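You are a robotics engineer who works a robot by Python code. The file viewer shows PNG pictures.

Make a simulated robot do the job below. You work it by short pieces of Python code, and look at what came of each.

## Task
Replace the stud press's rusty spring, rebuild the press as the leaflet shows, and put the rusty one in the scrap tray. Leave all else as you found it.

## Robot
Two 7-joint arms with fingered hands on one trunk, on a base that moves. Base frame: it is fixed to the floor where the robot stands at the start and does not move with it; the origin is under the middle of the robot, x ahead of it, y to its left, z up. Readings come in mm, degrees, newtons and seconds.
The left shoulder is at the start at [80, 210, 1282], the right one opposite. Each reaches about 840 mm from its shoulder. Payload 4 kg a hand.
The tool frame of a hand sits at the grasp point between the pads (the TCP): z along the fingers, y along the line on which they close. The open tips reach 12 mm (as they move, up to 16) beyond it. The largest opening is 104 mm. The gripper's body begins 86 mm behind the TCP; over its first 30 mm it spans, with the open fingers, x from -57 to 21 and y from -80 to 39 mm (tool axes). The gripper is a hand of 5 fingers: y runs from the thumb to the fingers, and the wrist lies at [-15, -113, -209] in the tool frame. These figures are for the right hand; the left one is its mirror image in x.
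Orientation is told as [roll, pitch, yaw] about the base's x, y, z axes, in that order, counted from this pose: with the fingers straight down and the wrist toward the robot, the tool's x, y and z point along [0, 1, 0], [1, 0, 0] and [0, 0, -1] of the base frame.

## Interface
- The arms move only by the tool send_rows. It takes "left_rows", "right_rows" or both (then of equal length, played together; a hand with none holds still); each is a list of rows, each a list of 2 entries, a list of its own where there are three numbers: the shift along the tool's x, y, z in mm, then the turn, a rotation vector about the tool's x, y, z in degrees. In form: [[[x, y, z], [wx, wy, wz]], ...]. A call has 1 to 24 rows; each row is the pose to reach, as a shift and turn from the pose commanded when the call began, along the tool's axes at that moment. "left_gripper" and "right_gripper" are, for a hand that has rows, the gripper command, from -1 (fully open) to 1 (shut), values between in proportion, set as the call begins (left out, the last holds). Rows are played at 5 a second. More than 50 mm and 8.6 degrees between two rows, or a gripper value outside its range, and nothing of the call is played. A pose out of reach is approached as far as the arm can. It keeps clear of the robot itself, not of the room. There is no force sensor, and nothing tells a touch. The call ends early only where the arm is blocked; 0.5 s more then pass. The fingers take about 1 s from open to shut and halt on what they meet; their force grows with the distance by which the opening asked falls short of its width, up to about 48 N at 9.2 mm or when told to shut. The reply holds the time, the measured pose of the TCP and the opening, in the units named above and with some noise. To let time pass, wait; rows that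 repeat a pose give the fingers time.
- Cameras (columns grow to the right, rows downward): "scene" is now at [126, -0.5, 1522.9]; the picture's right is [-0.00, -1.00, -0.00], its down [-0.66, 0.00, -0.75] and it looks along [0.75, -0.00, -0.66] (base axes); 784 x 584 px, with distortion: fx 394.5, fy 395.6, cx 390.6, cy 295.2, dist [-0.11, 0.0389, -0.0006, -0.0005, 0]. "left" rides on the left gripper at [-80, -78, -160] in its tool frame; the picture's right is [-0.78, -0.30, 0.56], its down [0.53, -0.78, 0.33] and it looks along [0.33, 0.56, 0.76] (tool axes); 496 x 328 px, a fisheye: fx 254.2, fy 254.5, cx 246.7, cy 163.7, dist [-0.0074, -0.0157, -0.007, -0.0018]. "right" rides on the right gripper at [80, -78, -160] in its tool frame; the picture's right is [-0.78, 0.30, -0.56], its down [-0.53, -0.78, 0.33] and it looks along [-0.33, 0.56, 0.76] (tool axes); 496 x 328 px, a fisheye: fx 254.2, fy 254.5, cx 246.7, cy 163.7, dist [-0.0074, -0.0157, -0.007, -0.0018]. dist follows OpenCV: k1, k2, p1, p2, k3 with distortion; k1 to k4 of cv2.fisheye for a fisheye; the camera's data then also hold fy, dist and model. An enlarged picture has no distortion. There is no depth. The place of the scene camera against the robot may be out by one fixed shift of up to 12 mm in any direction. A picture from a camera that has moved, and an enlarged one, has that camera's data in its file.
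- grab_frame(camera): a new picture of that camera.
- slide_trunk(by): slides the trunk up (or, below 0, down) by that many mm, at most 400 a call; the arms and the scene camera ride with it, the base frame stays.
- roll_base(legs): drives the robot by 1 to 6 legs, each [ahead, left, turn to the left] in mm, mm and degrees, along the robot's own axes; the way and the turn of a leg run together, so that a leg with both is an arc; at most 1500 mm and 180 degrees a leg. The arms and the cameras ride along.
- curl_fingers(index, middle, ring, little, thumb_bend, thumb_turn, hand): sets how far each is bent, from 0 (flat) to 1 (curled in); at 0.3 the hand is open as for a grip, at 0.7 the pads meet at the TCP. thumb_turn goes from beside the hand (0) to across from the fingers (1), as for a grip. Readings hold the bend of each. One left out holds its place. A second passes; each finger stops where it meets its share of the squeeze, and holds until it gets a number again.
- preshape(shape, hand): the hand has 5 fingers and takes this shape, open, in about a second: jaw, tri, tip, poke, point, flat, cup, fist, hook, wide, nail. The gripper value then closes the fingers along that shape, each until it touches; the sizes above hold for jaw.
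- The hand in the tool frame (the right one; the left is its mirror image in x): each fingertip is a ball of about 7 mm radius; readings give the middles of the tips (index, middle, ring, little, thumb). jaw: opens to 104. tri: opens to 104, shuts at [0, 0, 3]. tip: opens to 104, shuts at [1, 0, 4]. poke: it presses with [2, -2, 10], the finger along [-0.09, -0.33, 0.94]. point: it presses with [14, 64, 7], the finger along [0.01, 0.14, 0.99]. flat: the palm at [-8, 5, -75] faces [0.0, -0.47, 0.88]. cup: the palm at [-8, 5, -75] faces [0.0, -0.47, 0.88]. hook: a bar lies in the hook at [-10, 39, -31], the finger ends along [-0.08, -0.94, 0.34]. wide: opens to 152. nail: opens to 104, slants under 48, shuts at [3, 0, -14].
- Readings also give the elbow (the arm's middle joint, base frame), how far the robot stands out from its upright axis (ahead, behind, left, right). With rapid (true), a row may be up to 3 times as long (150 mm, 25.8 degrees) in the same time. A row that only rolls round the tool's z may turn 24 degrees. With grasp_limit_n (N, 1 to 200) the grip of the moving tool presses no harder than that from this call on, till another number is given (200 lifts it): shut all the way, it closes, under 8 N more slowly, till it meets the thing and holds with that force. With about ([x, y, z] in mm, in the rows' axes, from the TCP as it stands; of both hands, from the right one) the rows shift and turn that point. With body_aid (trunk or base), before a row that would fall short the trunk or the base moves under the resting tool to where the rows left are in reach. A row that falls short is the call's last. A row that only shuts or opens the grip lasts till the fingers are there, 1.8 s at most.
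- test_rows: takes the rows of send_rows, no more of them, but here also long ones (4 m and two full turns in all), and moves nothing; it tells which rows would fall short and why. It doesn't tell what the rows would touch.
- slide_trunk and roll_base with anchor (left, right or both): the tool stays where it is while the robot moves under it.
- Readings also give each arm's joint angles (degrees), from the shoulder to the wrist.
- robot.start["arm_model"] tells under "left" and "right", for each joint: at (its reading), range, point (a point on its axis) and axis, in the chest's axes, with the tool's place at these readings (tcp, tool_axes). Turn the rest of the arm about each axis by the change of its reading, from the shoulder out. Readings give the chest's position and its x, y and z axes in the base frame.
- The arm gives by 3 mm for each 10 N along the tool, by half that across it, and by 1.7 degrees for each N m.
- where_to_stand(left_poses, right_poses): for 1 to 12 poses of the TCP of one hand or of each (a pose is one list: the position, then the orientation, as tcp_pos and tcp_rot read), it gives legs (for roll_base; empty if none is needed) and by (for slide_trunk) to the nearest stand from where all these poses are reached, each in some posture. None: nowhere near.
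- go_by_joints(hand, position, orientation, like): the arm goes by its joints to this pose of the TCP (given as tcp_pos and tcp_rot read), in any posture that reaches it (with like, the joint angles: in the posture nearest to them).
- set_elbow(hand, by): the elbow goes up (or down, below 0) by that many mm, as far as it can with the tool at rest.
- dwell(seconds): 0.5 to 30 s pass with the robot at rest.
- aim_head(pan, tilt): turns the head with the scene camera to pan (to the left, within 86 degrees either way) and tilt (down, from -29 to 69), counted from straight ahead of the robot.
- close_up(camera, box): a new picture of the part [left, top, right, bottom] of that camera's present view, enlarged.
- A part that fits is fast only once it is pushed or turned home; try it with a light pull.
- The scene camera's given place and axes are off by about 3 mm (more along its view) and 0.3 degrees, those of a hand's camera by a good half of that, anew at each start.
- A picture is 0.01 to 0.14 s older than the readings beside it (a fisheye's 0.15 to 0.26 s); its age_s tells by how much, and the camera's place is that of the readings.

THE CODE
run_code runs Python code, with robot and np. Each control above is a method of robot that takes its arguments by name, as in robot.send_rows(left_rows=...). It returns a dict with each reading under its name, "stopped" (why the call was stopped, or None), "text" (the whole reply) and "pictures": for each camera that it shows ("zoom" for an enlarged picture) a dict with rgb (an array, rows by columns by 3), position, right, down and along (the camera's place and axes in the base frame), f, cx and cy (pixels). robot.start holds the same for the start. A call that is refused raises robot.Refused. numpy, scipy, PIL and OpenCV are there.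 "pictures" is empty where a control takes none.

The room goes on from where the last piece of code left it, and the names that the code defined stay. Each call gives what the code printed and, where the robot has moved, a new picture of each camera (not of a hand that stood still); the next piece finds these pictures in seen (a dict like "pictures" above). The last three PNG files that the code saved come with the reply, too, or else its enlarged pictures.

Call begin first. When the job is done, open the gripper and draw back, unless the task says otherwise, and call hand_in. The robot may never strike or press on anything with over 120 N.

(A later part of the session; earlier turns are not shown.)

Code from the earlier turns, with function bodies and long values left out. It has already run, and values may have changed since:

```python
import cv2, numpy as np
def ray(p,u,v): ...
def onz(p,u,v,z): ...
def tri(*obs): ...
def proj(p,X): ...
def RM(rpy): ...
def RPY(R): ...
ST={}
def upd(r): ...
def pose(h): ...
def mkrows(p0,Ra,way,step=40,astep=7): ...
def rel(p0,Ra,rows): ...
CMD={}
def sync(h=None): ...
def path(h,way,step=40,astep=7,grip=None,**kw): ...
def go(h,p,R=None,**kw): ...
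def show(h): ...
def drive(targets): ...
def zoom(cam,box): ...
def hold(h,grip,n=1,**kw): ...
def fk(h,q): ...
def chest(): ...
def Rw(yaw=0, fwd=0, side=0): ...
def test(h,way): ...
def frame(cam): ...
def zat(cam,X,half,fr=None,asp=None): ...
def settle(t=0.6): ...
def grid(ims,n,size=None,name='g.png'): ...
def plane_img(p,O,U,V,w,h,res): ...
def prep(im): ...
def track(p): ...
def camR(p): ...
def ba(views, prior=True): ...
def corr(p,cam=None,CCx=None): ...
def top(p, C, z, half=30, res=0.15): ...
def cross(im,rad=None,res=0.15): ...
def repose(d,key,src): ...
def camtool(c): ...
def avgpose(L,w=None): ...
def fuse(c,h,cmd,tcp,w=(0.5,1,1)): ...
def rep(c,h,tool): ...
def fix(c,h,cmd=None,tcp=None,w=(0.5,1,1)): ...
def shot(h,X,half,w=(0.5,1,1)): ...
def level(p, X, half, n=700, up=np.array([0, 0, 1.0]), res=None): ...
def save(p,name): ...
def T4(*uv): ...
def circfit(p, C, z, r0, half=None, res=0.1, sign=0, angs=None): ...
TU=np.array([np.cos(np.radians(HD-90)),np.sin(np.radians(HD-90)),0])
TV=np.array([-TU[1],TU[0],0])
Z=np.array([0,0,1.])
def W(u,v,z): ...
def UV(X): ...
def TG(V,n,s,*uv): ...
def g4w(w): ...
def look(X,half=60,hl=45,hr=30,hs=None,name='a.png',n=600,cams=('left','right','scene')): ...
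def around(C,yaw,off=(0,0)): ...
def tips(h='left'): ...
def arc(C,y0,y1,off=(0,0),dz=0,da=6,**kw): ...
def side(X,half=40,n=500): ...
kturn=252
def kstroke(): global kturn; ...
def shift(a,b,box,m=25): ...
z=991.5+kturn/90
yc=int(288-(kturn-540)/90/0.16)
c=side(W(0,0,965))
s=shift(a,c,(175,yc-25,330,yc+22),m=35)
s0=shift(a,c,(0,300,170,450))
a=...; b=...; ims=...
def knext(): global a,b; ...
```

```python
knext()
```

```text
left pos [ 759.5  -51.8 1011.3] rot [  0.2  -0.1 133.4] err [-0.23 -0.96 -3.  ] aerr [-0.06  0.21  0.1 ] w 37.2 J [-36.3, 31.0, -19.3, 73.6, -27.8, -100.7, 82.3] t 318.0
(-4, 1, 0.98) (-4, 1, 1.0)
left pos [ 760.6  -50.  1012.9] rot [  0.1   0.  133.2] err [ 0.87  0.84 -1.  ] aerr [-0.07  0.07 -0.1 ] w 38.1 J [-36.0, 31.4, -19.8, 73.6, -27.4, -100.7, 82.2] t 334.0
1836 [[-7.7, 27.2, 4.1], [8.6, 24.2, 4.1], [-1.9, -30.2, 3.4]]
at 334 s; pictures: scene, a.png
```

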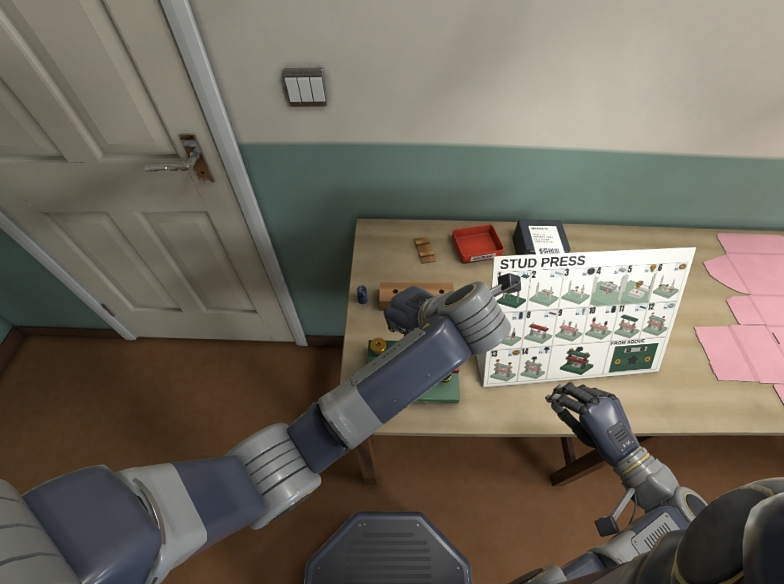

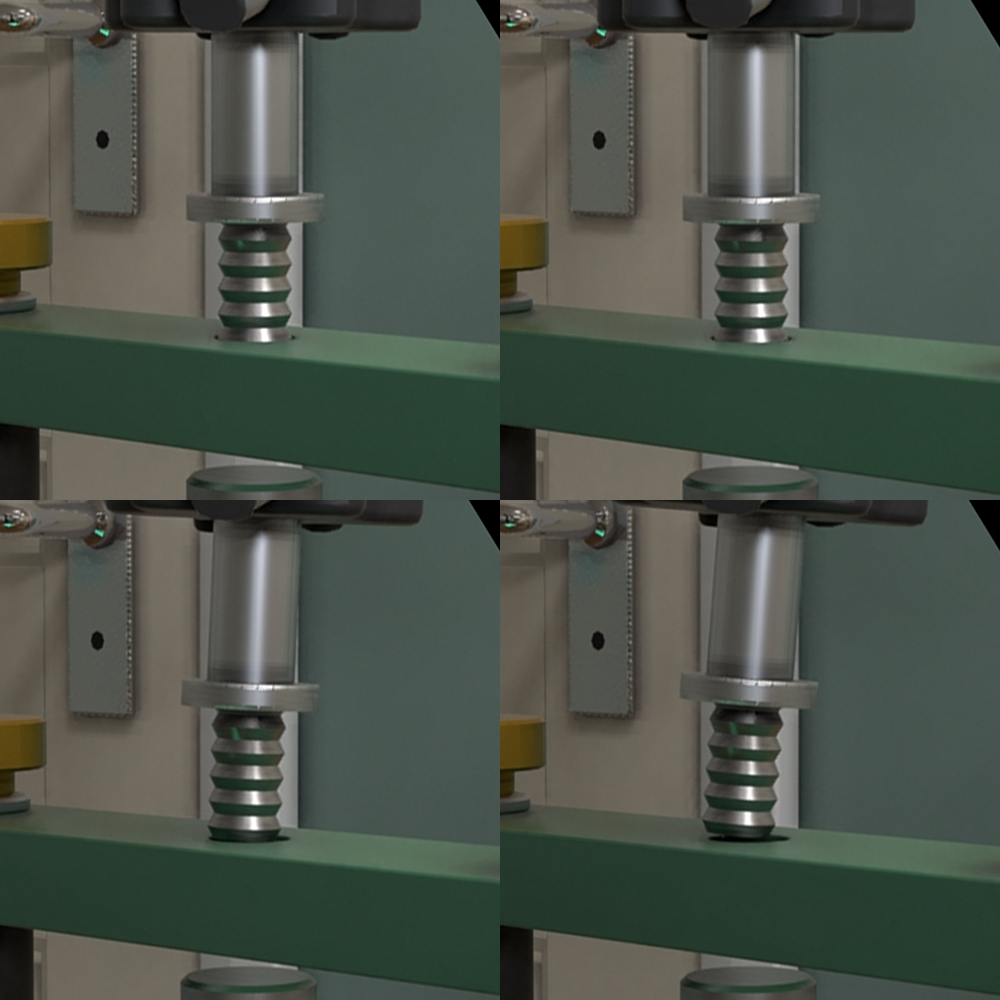

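```python
go('left',*around(W(0,0,1040),36,(0,2)),step=8); settle(); a=side(W(0,0,1010),50)
arc(W(0,0,1040),36,-30,(0,2)); settle(); show('left'); print(tips())
b=side(W(0,0,1010),50)
V=look(W(0,0,1010),50,n=500,cams=('left','scene'))
grid([a,b]+V,2,None,'a.png')
```

```text
left pos [ 763.1  -49.  1039.9] rot [ 0.1 -0.2 67.3] err [ 1.23  1.45 -0.1 ] aerr [0.22 0.02 0.  ] w 38.1 J [-16.2, 20.7, -22.5, 94.0, 2.4, -76.3, 9.1] t 339.1
[[-7.7, 26.0, 4.1], [8.6, 24.2, 4.1], [-0.1, -29.9, 2.6]]
at 339 s; pictures: scene, left, a.png
```

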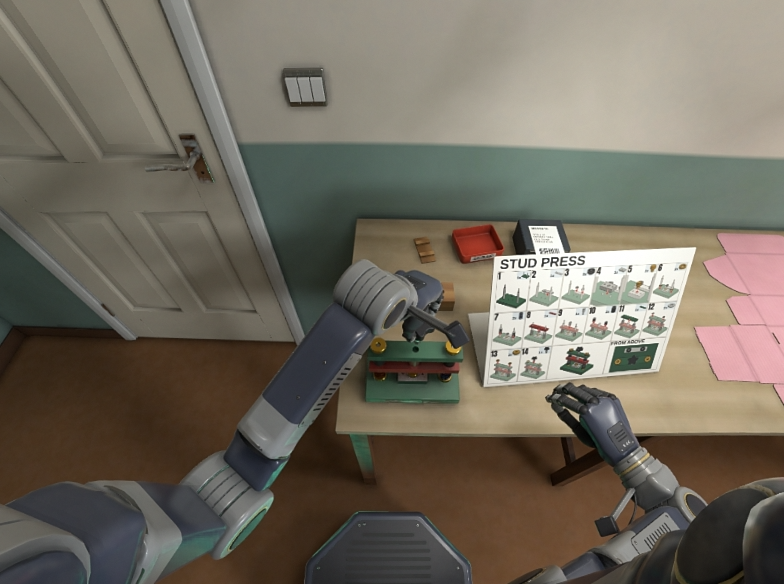

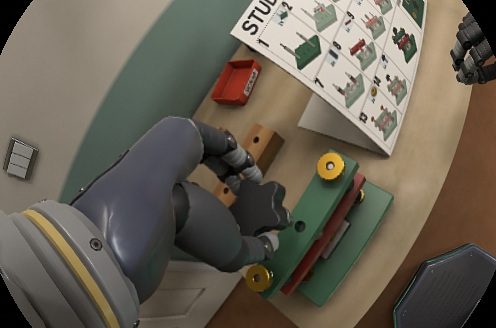

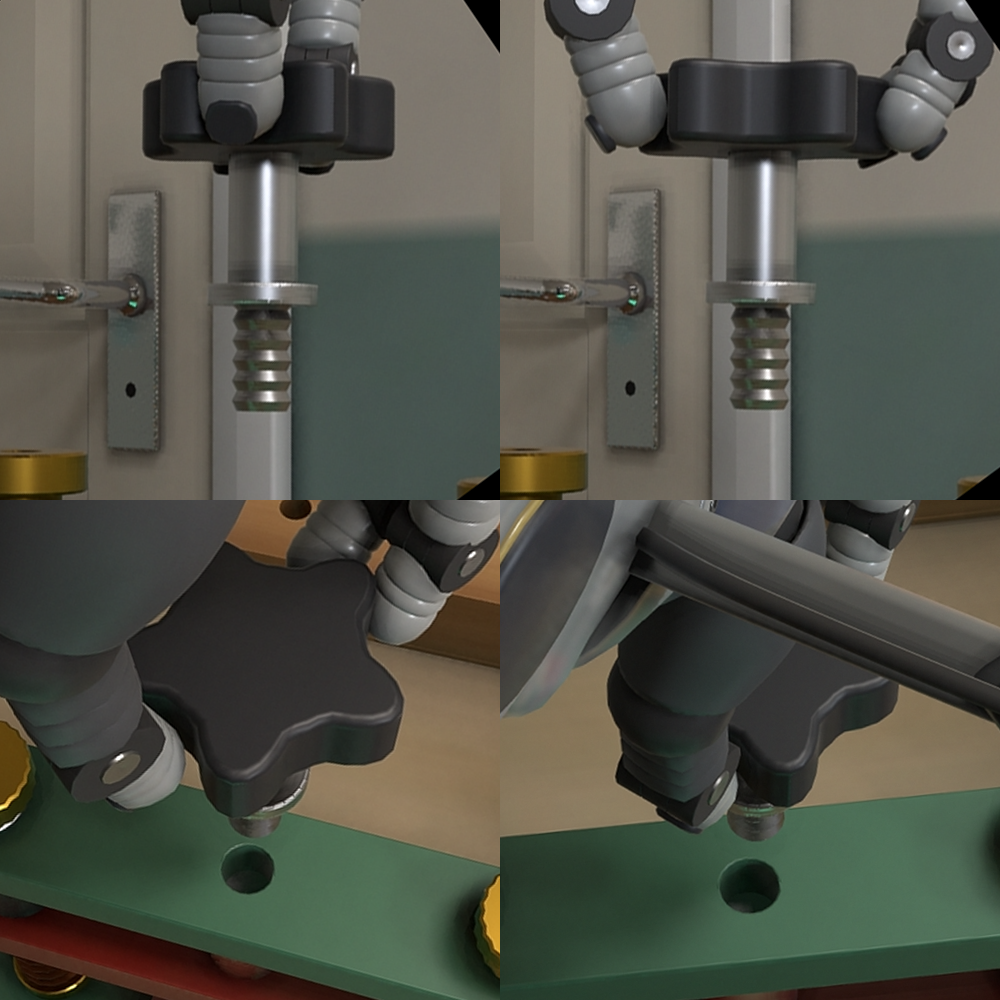

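```python
def draw(p,circles=(),pts=(),lines=(),col=(0,255,255)):
    im=p['rgb'].copy(); th=np.linspace(0,2*np.pi,49)
    for C,r in circles:
        q=proj(p,np.array(C)+r*np.stack([np.cos(th),np.sin(th),0*th],1))
        for x,y in q[::1]: cv2.circle(im,(int(round(x*16)),int(round(y*16))),12,col,-1,cv2.LINE_AA,4)
    for X in pts:
        x,y=proj(p,X)[0]; cv2.drawMarker(im,(int(round(x)),int(round(y))),(255,0,0),cv2.MARKER_CROSS,14,1)
    for A,B in lines:
        q=proj(p,[A,B]); cv2.line(im,tuple((q[0]*16).round().astype(int).tolist()),tuple((q[1]*16).round().astype(int).tolist()),col,1,cv2.LINE_AA,4)
    return im
pl=shot('left',W(0,0,970),22); pr=shot('right',W(0,0,970),22); ps=shot('scene',W(0,0,970),30)
Vk=[level(p,W(0,0,970),30,600) for p in(pl,pr,ps)]
tip=W(1.3,1.0,978.4)
grid([draw(v,[(tip,5),(tip+Z*1.5,6),(W(0,0,949),6.3)]) for v in Vk],3,None,'a.png')
print(UV(pl['tool'][0]))
```

```text
[   2.      3.24 1039.57]
at 339 s; pictures: a.png
```

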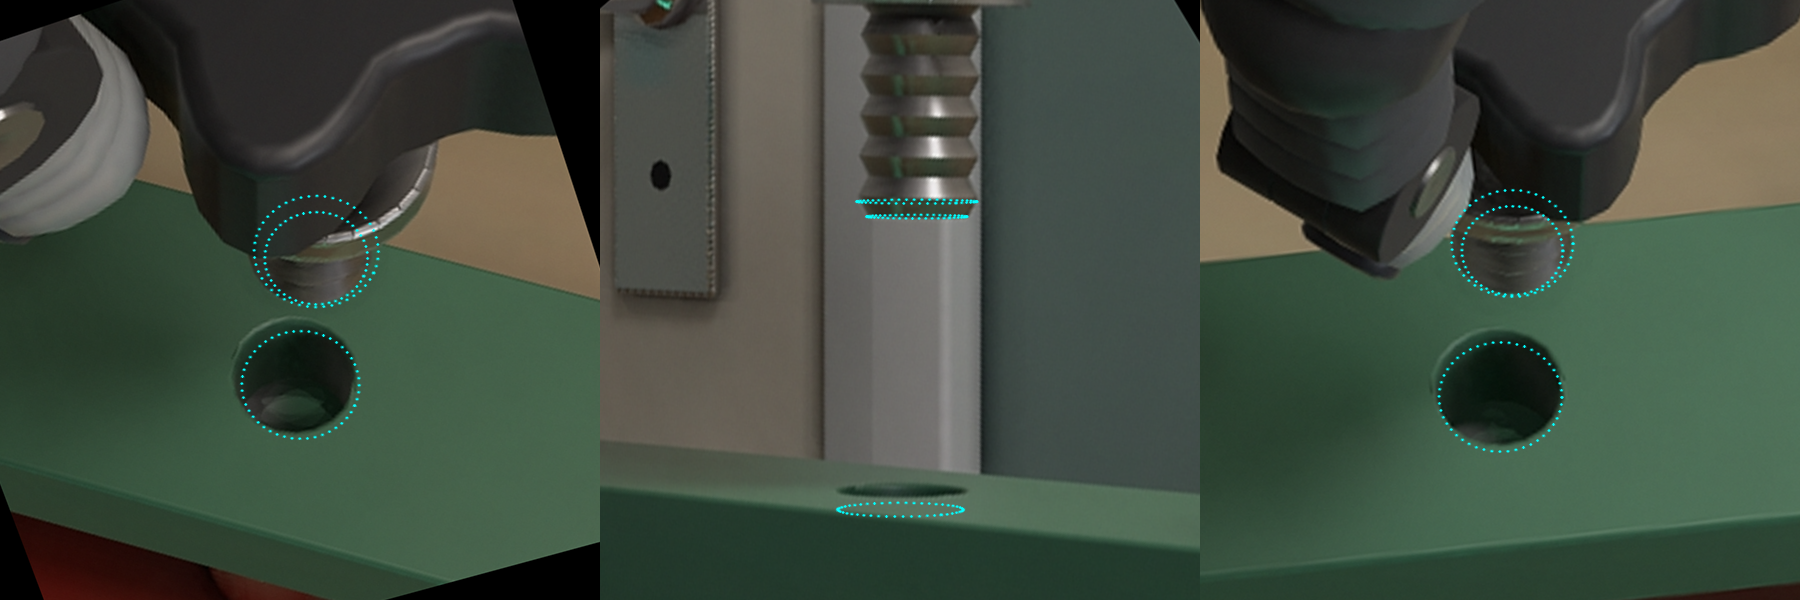

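```python
def intool(tool,X): return tool[1].T@(np.array(X)-tool[0])
def inworld(tool,x): return tool[0]+tool[1]@np.array(x)
KT=intool(pl['tool'],W(1.4,1.1,978.4)); print(KT)
def trim(h,k=0.4):
    f=frame(h); m=fuse(f,h,CMD[h],pose(h),(0,1,1)); CMD[h]=avgpose([CMD[h],m],(1-k,k))
go('left',*around(W(0,0,1060),-30,(0,2)))
r=upd(robot.slide_trunk(by=-90,anchor='both')); settle(); print(ST['chest position'])
old=dict(CMD); sync(); trim('left',1); trim('right',1)
print(CMD['left'][0]-old['left'][0],CMD['right'][0]-old['right'][0])
H1=W(-39.7,210.7,843.2); H2=W(24.7,211.7,843.2); H3=W(72.8,212.3,843.2)
def tcpfor(X,x,R): return np.array(X)-R@np.array(x)
R=Rw(-20)
way=[(tcpfor(H1+Z*150,KT,R),R),(tcpfor(H1+Z*10,KT,R),R)]
t=test('left',way+[(tcpfor(H1-Z*21,KT,R),R)]); print(t)
if t.startswith('every'):
    path('left',way[:1],step=30); settle(); trim('left'); path('left',way[1:],step=20); settle(); show('left')
    pl=shot('left',H1+Z*5,22); ps=shot('scene',H1,30); pr=shot('right',H1,22)
    tip=inworld(pl['tool'],KT); print('tip',UV(tip))
    c=circfit(pl,H1,843.2,6.5,angs=np.arange(-200,20,4)); print(UV([c[0],c[1],0]),c[2])
    grid([draw(level(p,H1+Z*5,30,600),[(tip,5),(H1,6.5)]) for p in(pl,pr,ps)],3,None,'a.png')
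```

```text
[-0.63 -2.26 61.16]
[774.6, -510.5, 1311.6]
[2.11 2.18 0.16] [ 0.47 -1.5   0.5 ]
every row is in reach
left fingertips at the last pose, as now bent (base frame): [[707.0, 177.0, 879.0], [690.0, 178.0, 879.0], [668.0, 154.0, 948.0], [656.0, 156.0, 953.0], [687.0, 124.0, 880.0]]
left pos [694.9 153.2 914.1] rot [-0.1  0.3 77.3] err [ 0.07 -0.79 -0.26] aerr [-0.31 -0.03  0.  ] w 38.5 J [-14.1, 51.1, -15.2, 39.3, 9.9, -52.6, 3.3] t 347.6
tip [-40.1  210.02 852.47]
[-40.47 210.82   0.  ] 6.879290464267796
at 348 s; pictures: scene, left, a.png
```

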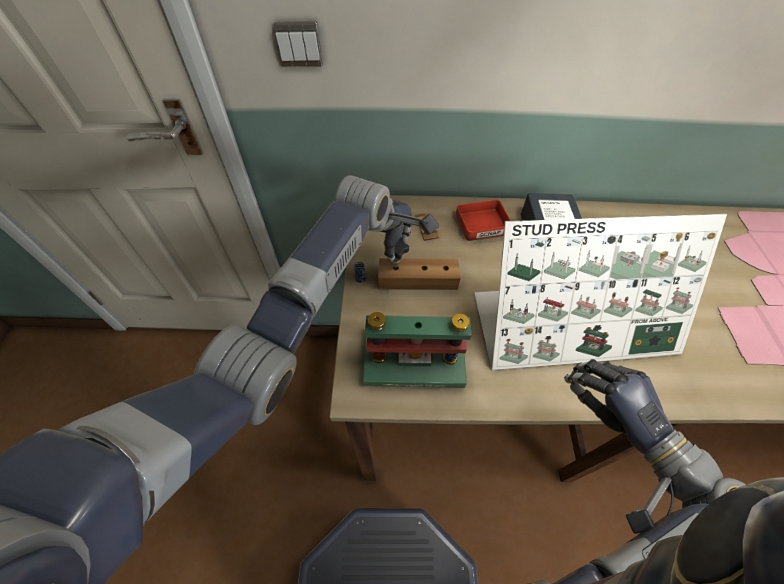

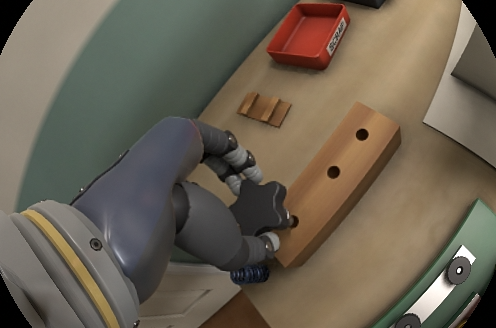

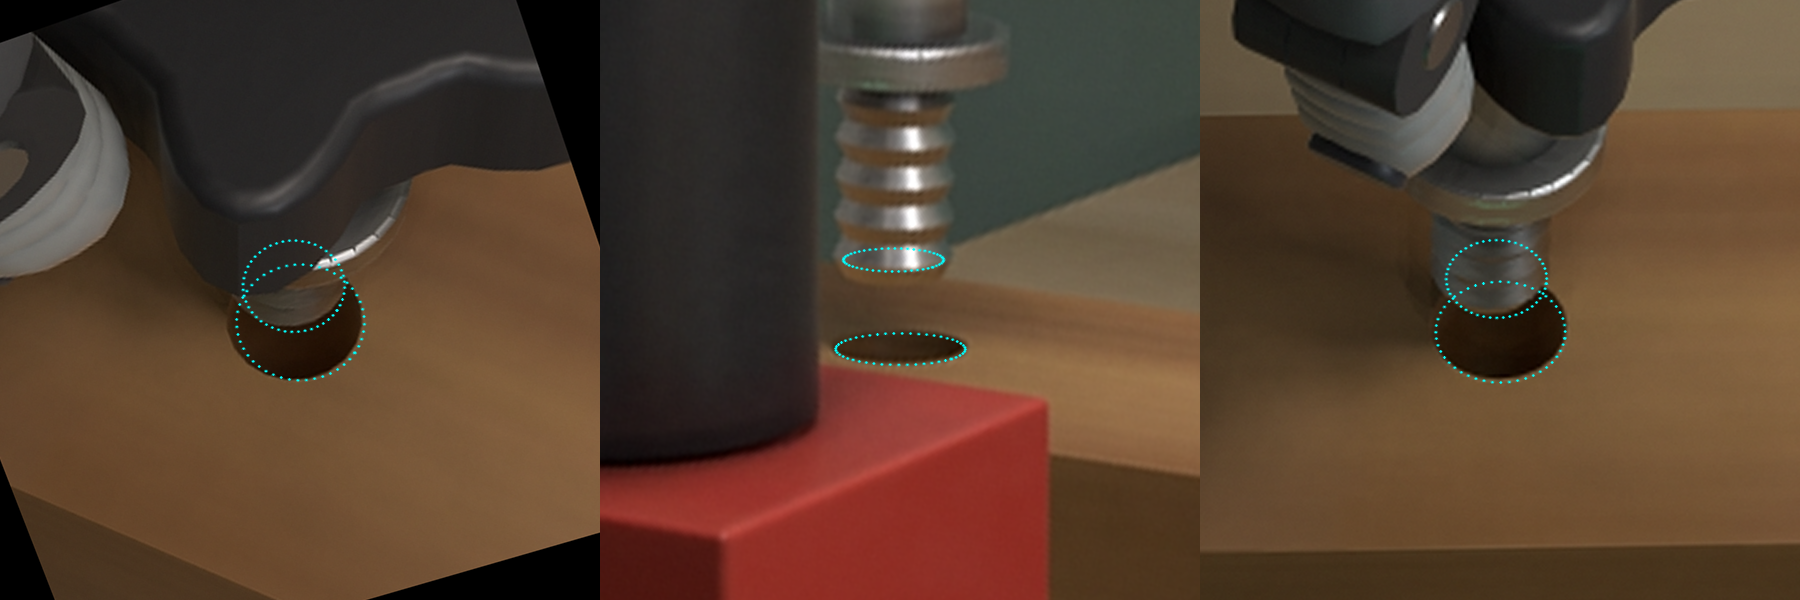

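```python
def nudge(h,du=0,dv=0,dz=0,step=4,**kw):
    return go(h,CMD[h][0]+TU*du+TV*dv+Z*dz,step=step,**kw)
nudge('left',0.3,0.5,0); nudge('left',dz=-14,step=2); settle(); show('left')
a=side(H1+Z*20,40)
nudge('left',dz=-14,step=2); settle(); show('left'); print(tips())
b=side(H1+Z*20,40)
grid([a,b,level(shot('scene',H1+Z*20,30),H1+Z*20,40,500)],3,None,'a.png')
```

```text
left pos [695.3 155.1 900.6] rot [-0.1  0.3 77.3] err [0.24 0.58 0.24] aerr [-0.31 -0.03  0.  ] w 38.3 J [-14.5, 51.1, -15.1, 36.6, 9.9, -50.0, 3.1] t 350.4
left pos [696.5 153.5 885.4] rot [-0.1  0.4 77.4] err [ 1.44 -1.02 -0.96] aerr [-0.41 -0.01  0.1 ] w 38.5 J [-14.8, 51.0, -15.0, 33.9, 10.0, -47.3, 2.9] t 352.8
[[-8.2, 25.3, 4.4], [7.3, 24.0, 3.4], [-0.1, -29.9, 2.6]]
at 353 s; pictures: scene, left, a.png
```

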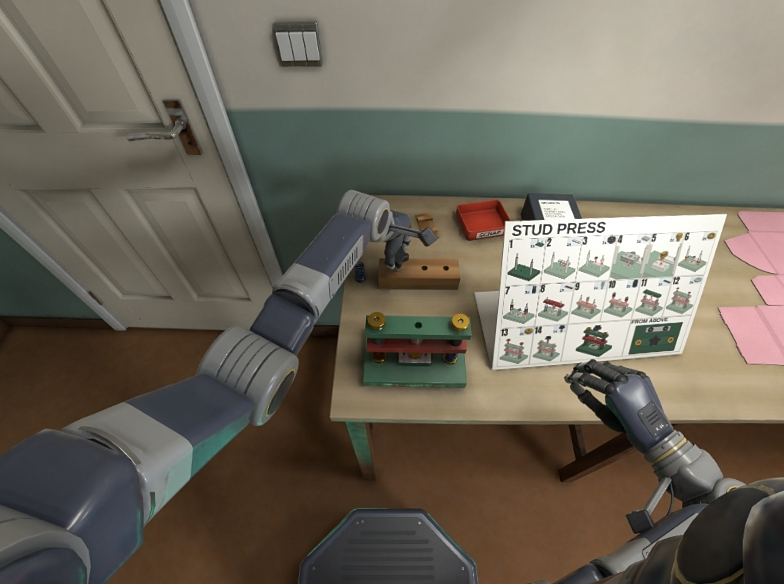

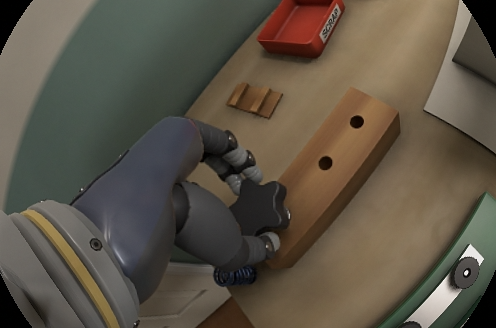

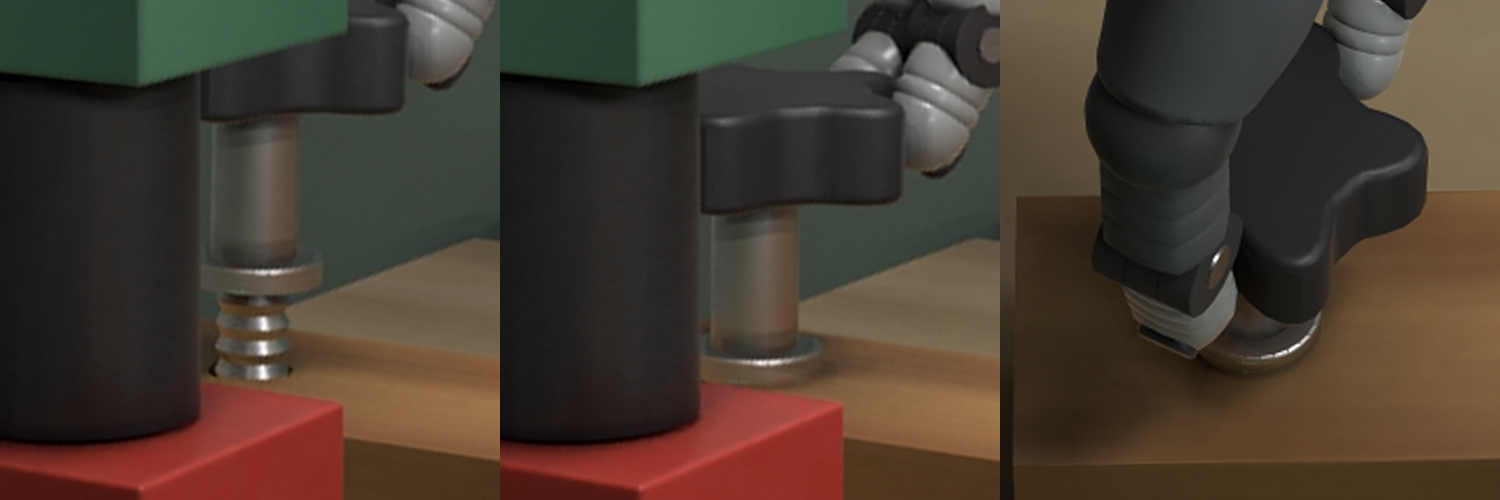

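```python
nudge('left',dz=-1); KNOBPOSE=CMD['left']
hold('left',g4w(70),4); nudge('left',dz=40,step=10)
path('left',[(W(-40,200,1020),None),(W(-70,0,1020),Rw(-100))],grip=g4w(52)); settle(); trim('left')
go('left',W(-70,0,990),step=10); settle(); trim('left')
go('left',*around(W(-70,0,967),-100,(0,0.7)),step=6); settle(); show('left'); print(tips())
V=look(W(-70,0,965),40)
```

```text
left pos [692.6 -61.2 967.4] rot [ 0.3 -0.1 -2.8] err [0.23 0.03 0.4 ] aerr [ 0.29 -0.11 -0.1 ] w 51.7 J [2.0, 35.0, -21.1, 77.7, 50.0, -100.7, -70.8] t 363.4
[[-9.3, 32.7, 4.6], [9.3, 33.1, 4.0], [0.3, -34.1, 3.0]]
at 363 s; pictures: scene, left, a.png
```

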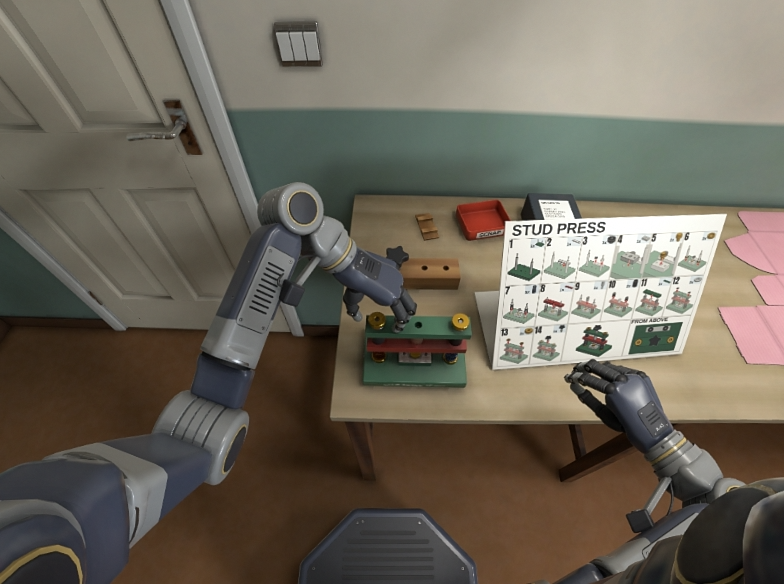

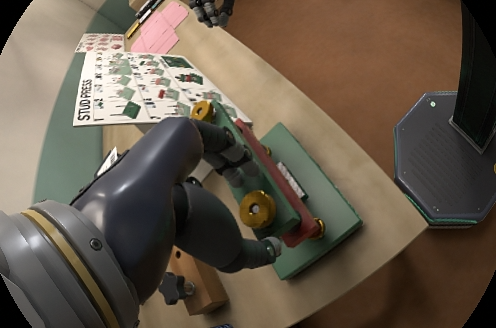

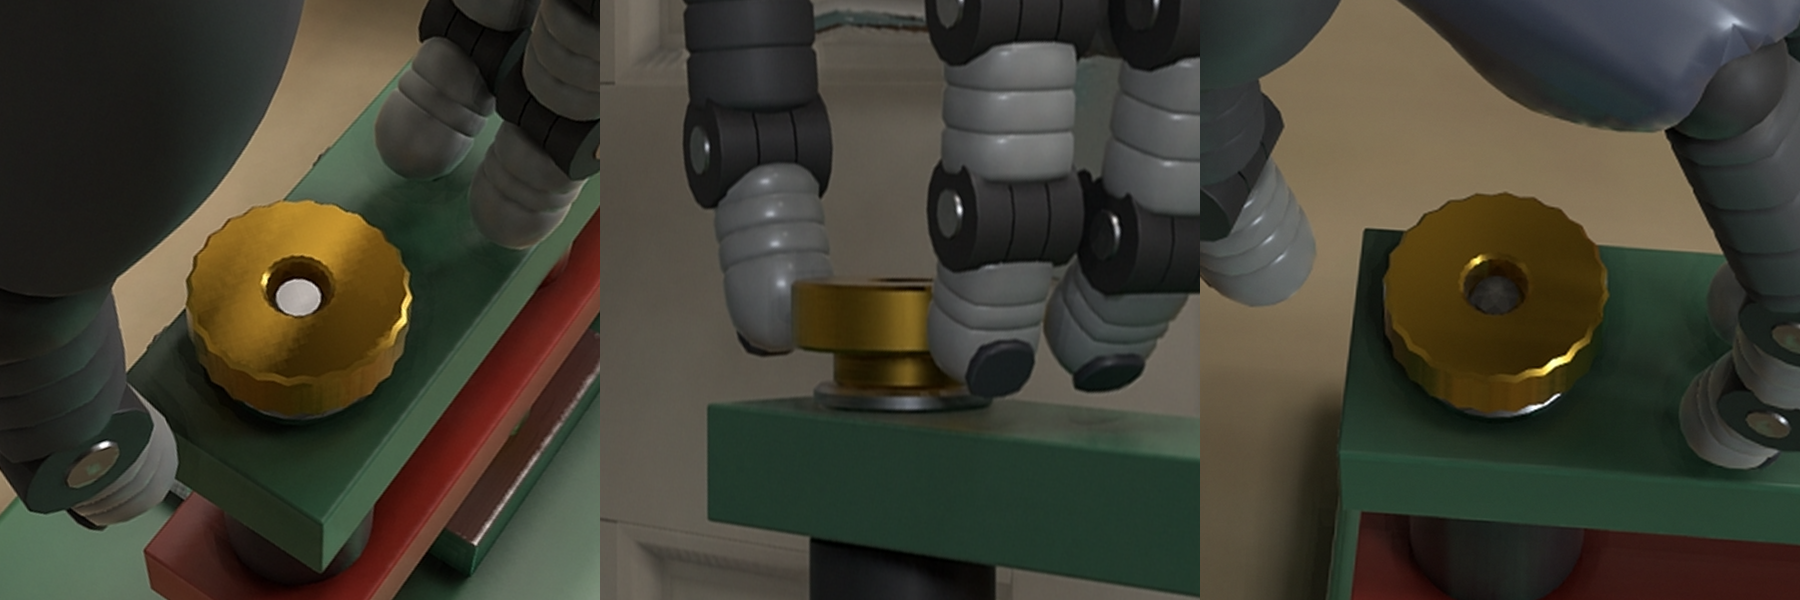

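```python
hold('left',1,4,grasp_limit_n=20); settle(); show('left'); print(tips())
def nutview(C,z,half=22):
    p=shot('left',W(C,0,z),30); return cross(top(p,W(C,0,0),z,half,0.1),[14.5],0.1),p
n0,_=nutview(-70,967.3); a=side(W(-70,0,962),30,440)
arc(W(-70,0,967),-100,-60,(0,0.7),da=4); settle(); show('left'); print(tips())
n1,_=nutview(-70,967.3); b=side(W(-70,0,962),30,440)
grid([n0,n1,a,b],2,(440,440),'a.png')
```

```text
left pos [692.9 -61.6 966.6] rot [ 0.3 -0.1 -2.9] err [ 0.53 -0.37 -0.4 ] aerr [ 0.29 -0.11 -0.2 ] w 20.3 J [2.0, 35.0, -21.1, 77.6, 50.0, -100.8, -70.9] t 366.5
[[-9.1, 15.7, 4.5], [8.7, 17.0, 4.3], [-0.4, -20.1, 2.8]]
left pos [691.1 -60.8 966.2] rot [ 0.  -0.1 37.4] err [-1.12 -0.03 -0.8 ] aerr [ 0.06 -0.08  0.1 ] w 19.9 J [0.2, 21.7, -18.6, 96.1, 30.6, -86.8, -35.7] t 369.6
[[-8.9, 16.5, 3.9], [8.7, 17.0, 4.3], [0.5, -20.1, 3.0]]
at 370 s; pictures: scene, left, a.png
```

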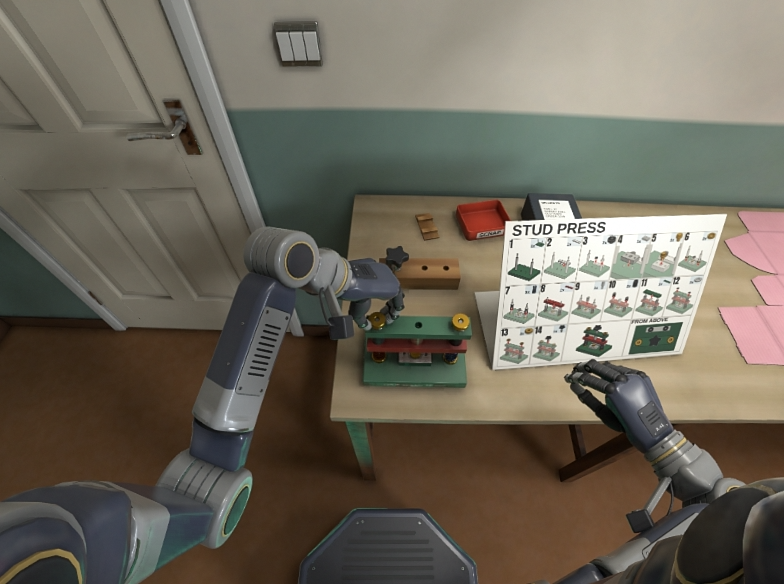

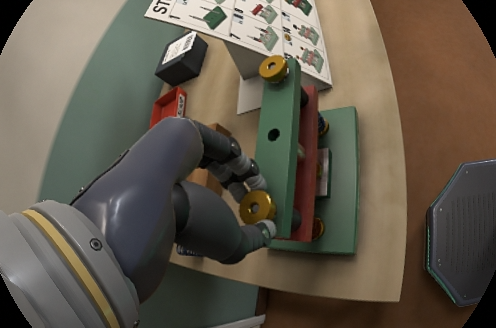

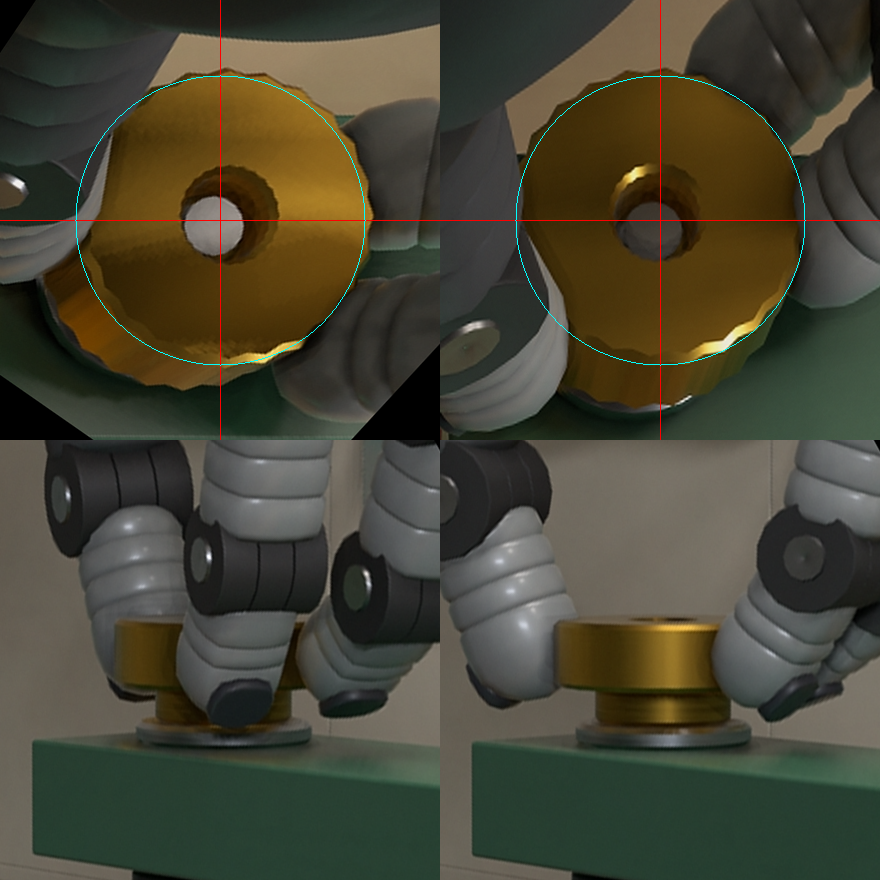

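```python
arc(W(-70,0,967),-60,20,(0,0.7),dz=0.4); settle(); show('left'); print(tips())
c=side(W(-70,0,962),30,440)
hold('left',g4w(42),3)
arc(W(-70,0,968.3),20,-100,(0,0.7),da=8)
hold('left',1,4)
arc(W(-70,0,968.3),-100,20,(0,0.7),dz=0.5); settle(); show('left'); print(tips())
d=side(W(-70,0,962),30,440)
grid([a,b,c,d],2,(440,440),'a.png')
```

```text
left pos [690.6 -60.7 966.6] rot [  0.1   0.  117.3] err [-0.75 -0.13 -0.8 ] aerr [-0.05  0.09  0.  ] w 19.8 J [-21.8, 21.3, -21.7, 97.0, -24.8, -97.5, 54.7] t 373.4
[[-8.9, 16.5, 3.9], [8.7, 17.0, 4.3], [0.5, -20.1, 3.0]]
left pos [692.1 -62.6 968.4] rot [  0.   -0.1 117.2] err [ 0.75 -2.03 -0.4 ] aerr [ 0.09  0.05 -0.1 ] w 20.3 J [-22.4, 21.2, -20.9, 97.3, -24.9, -97.3, 54.4] t 385.7
[[-9.8, 16.8, 4.0], [9.0, 17.4, 3.4], [-0.1, -18.9, 3.1]]
at 386 s; pictures: scene, left, a.png
```

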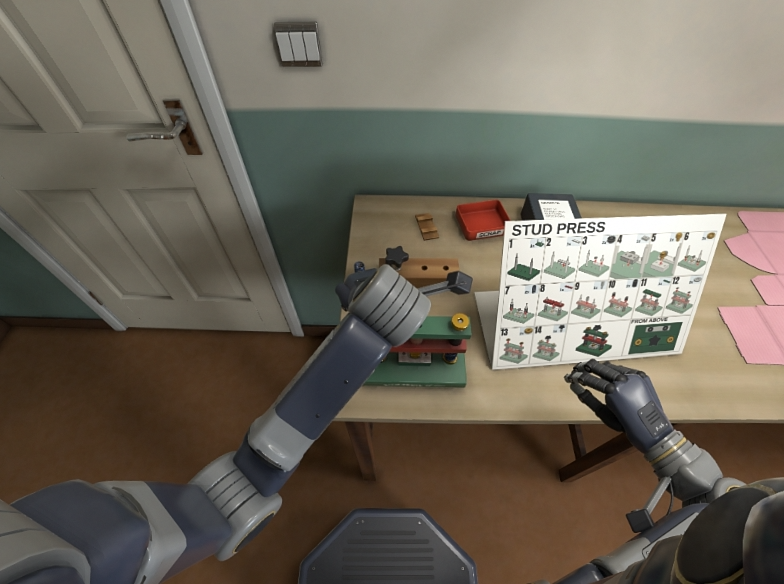

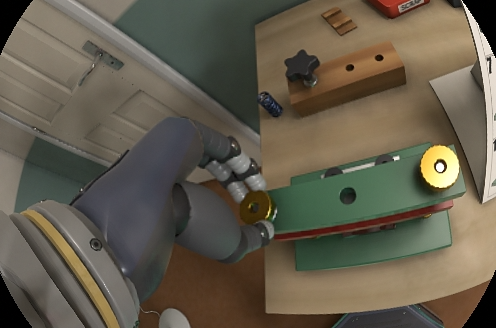

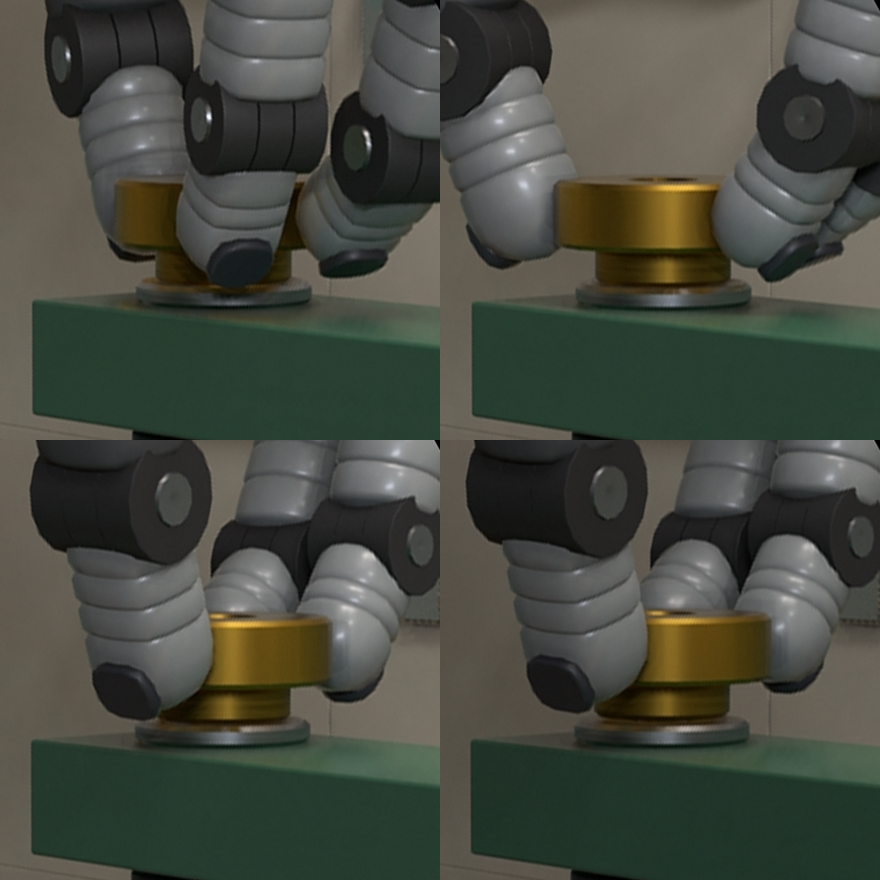

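```python
import time; T0=time.time()
def brass(im):
    f=im.astype(float); return np.clip((f[...,0]-f[...,2])/(f[...,0]+8),0,1)*(f[...,0]>=f[...,1])
def nuttop(v,cols=(235,290)):
    m=brass(v['rgb'])[:,cols[0]:cols[1]].mean(1); i=np.argmax(m>0.55)
    return i-1+(0.55-m[i-1])/(m[i]-m[i-1])
NREF={}; NREF[-70]=a
def rise(u,v):
    s=shift(NREF[u],v,(10,320,200,435) if u<0 else (200,330,430,435),m=15)
    return (NT0[u]-(nuttop(v)-s[1]))*60/440
NT0={-70:nuttop(d)+1+0.9/(60/440)}
NT0[-70]=nuttop(b)+1.0
print([nuttop(x) for x in (b,c,d)],[round(rise(-70,x),2) for x in (b,c,d)])
turn={-70:240}; ris={-70:rise(-70,d)}
YA,YB=-110,35; NZ=967.6; yawnow=20
def nstroke(u,pitch=1.25):
    global yawnow
    z=NZ+ris[u]; dz=pitch*(YB-YA)/360
    hold('left',g4w(42),2)
    arc(W(u,0,z),yawnow,YA,(0,0.7),da=8)
    hold('left',1,3)
    arc(W(u,0,z),YA,YB,(0,0.7),dz=dz,da=7); turn[u]+=YB-YA; yawnow=YB
    settle(0.5); v=side(W(u,0,962),30,440); ris[u]=rise(u,v)
    print(turn[u],round(ris[u],2),'w',ST['left_grip_width'],'err',pose('left')[0]-CMD['left'][0],'J6',ST['left_joint angles'][5])
    return v
ims=[nstroke(-70) for i in range(4)]
grid(ims,2,None,'a.png'); print(time.time()-T0)
```

```text
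[np.float64(189.35956950687344), np.float64(181.29833976636996), np.float64(177.98355612210497)] [np.float64(0.41), np.float64(1.24), np.float64(1.55)]
385 1.56 w 20.6 err [ 0.7  -0.22  0.95] J6 -105.8
530 2.64 w 20.7 err [ 0.2  -0.12  0.44] J6 -105.8
675 2.92 w 20.0 err [ 0.7  -0.62 -0.24] J6 -105.9
820 3.34 w 20.2 err [ 0.   -1.42  0.38] J6 -106.0
87.28276801109314
at 438 s; pictures: scene, left, a.png
```

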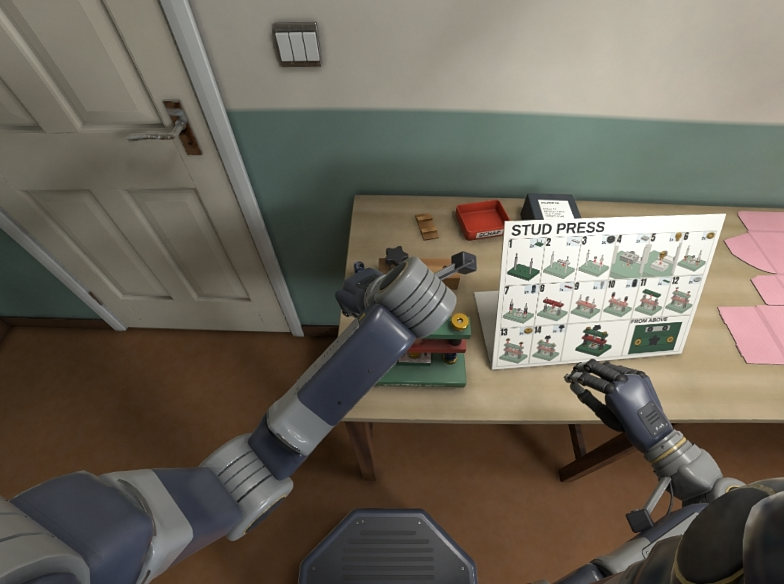

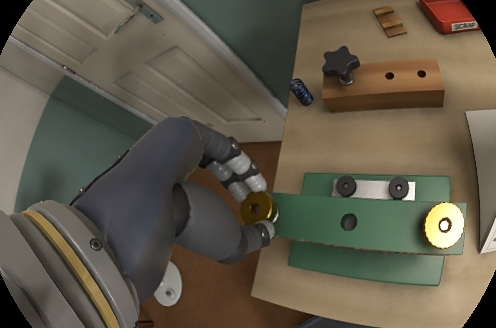

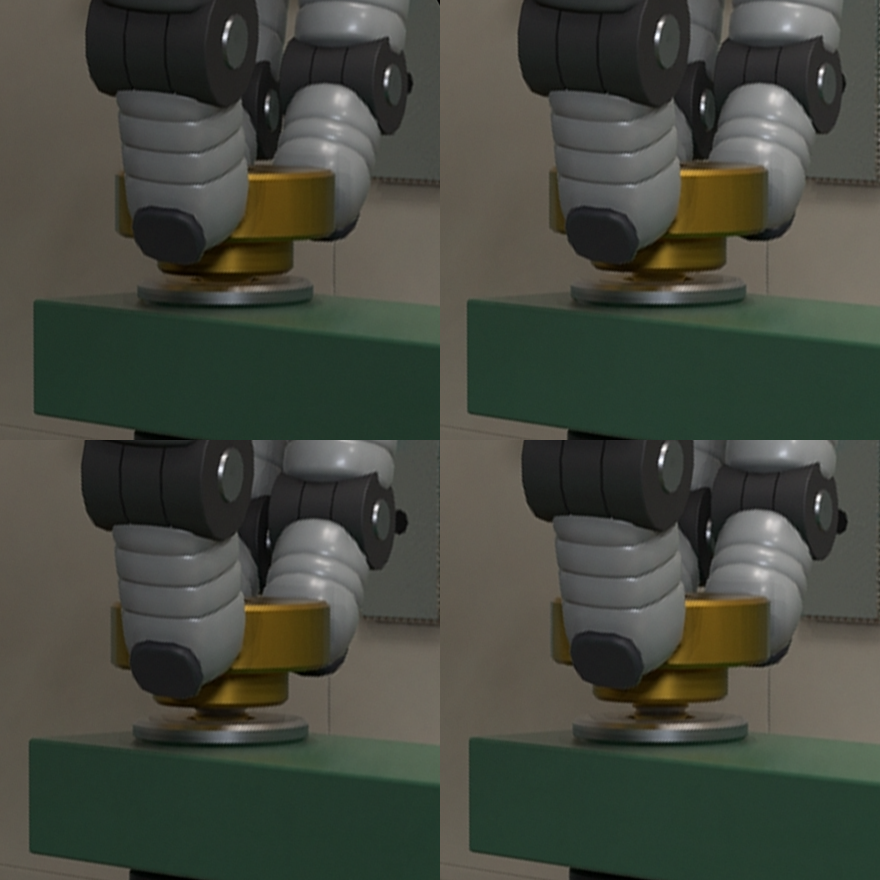

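```python
NT0[-70]-=0.45/(60/440)
def nstroke(u,pitch=1.25):
    global yawnow
    z=NZ+turn[u]*pitch/360; dz=pitch*(YB-YA)/360
    hold('left',g4w(42),2)
    arc(W(u,0,z),yawnow,YA,(0,0.7),da=8)
    hold('left',1,3)
    arc(W(u,0,z),YA,YB,(0,0.7),dz=dz,da=7); turn[u]+=YB-YA; yawnow=YB
    settle(0.5); v=side(W(u,0,962),30,440); ris[u]=rise(u,v)
    print(turn[u],round(turn[u]*pitch/360,2),round(ris[u],2),'w',ST['left_grip_width'],'err',pose('left')[0]-CMD['left'][0])
    return v
ims=[]
while turn[-70]<2300:
    ims.append(nstroke(-70))
    if abs(ris[-70]-turn[-70]*1.25/360)>0.9: break
grid(ims[::-2][:6][::-1],3,None,'a.png')
```

```text
965 3.35 3.09 w 20.5 err [ 0.5  -1.02  1.05]
1110 3.85 4.28 w 20.2 err [ 1.5  -0.12  0.45]
1255 4.36 3.99 w 19.1 err [ 1.9  -1.82  0.44]
1400 4.86 5.33 w 17.7 err [1.2  0.18 0.14]
1545 5.36 6.66 w 20.5 err [-0.6   0.38  0.64]
at 503 s; pictures: scene, a.png
```

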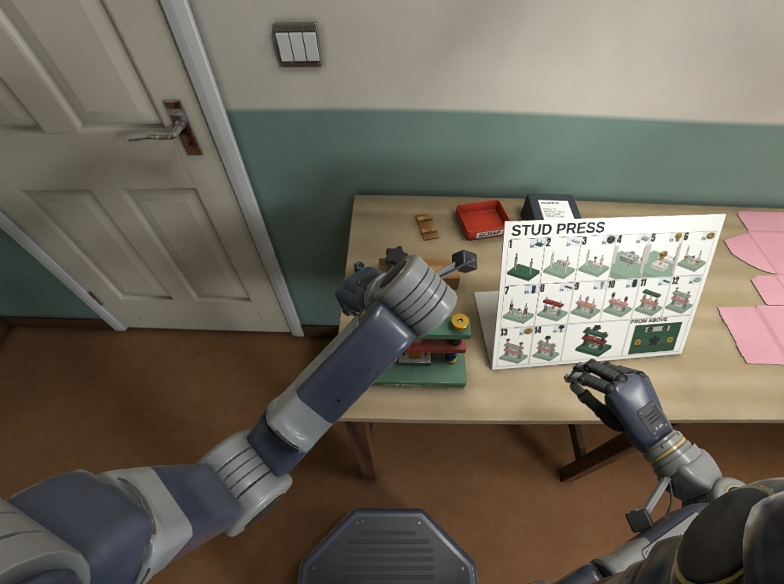

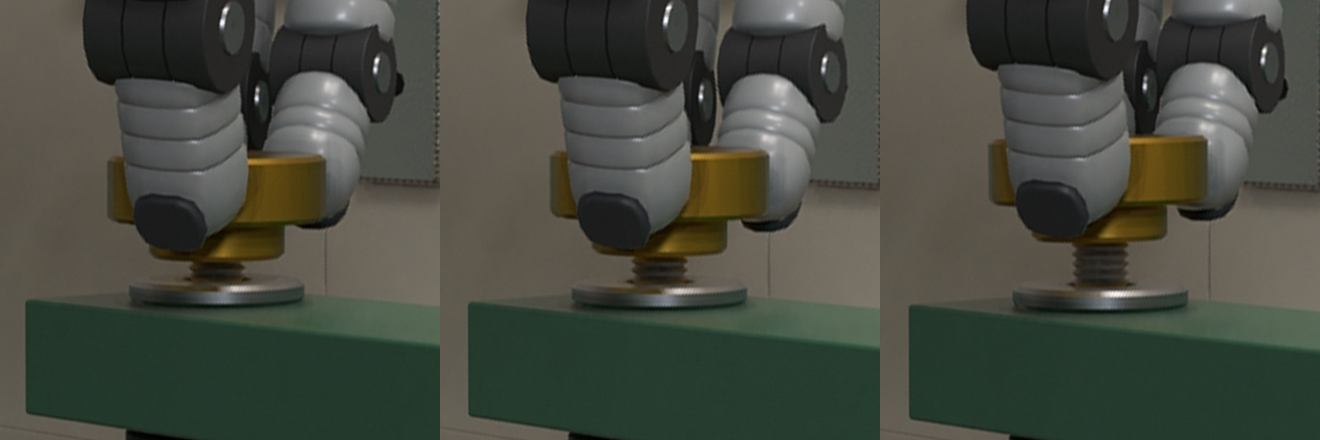

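```python
a1=side(W(-70,0,962),20,500)
nudge('left',dz=2.5); settle(); show('left'); print(tips())
a2=side(W(-70,0,962),20,500)
grid([a1,a2,level(shot('left',W(-70,0,972),25),W(-70,0,972),22,500)],3,None,'a.png')
grid(ims,3,None,'b.png')
```

```text
left pos [692.3 -60.4 974.7] rot [ -0.2   0.  132.2] err [ 1.1   0.28 -0.76] aerr [ 0.13 -0.15 -0.1 ] w 20.1 J [-23.6, 26.6, -23.7, 91.9, -27.1, -106.9, 69.4] t 504.0
[[-8.7, 17.1, 4.6], [9.2, 16.4, 4.0], [-0.4, -19.5, 2.9]]
at 504 s; pictures: scene, a.png, b.png
```

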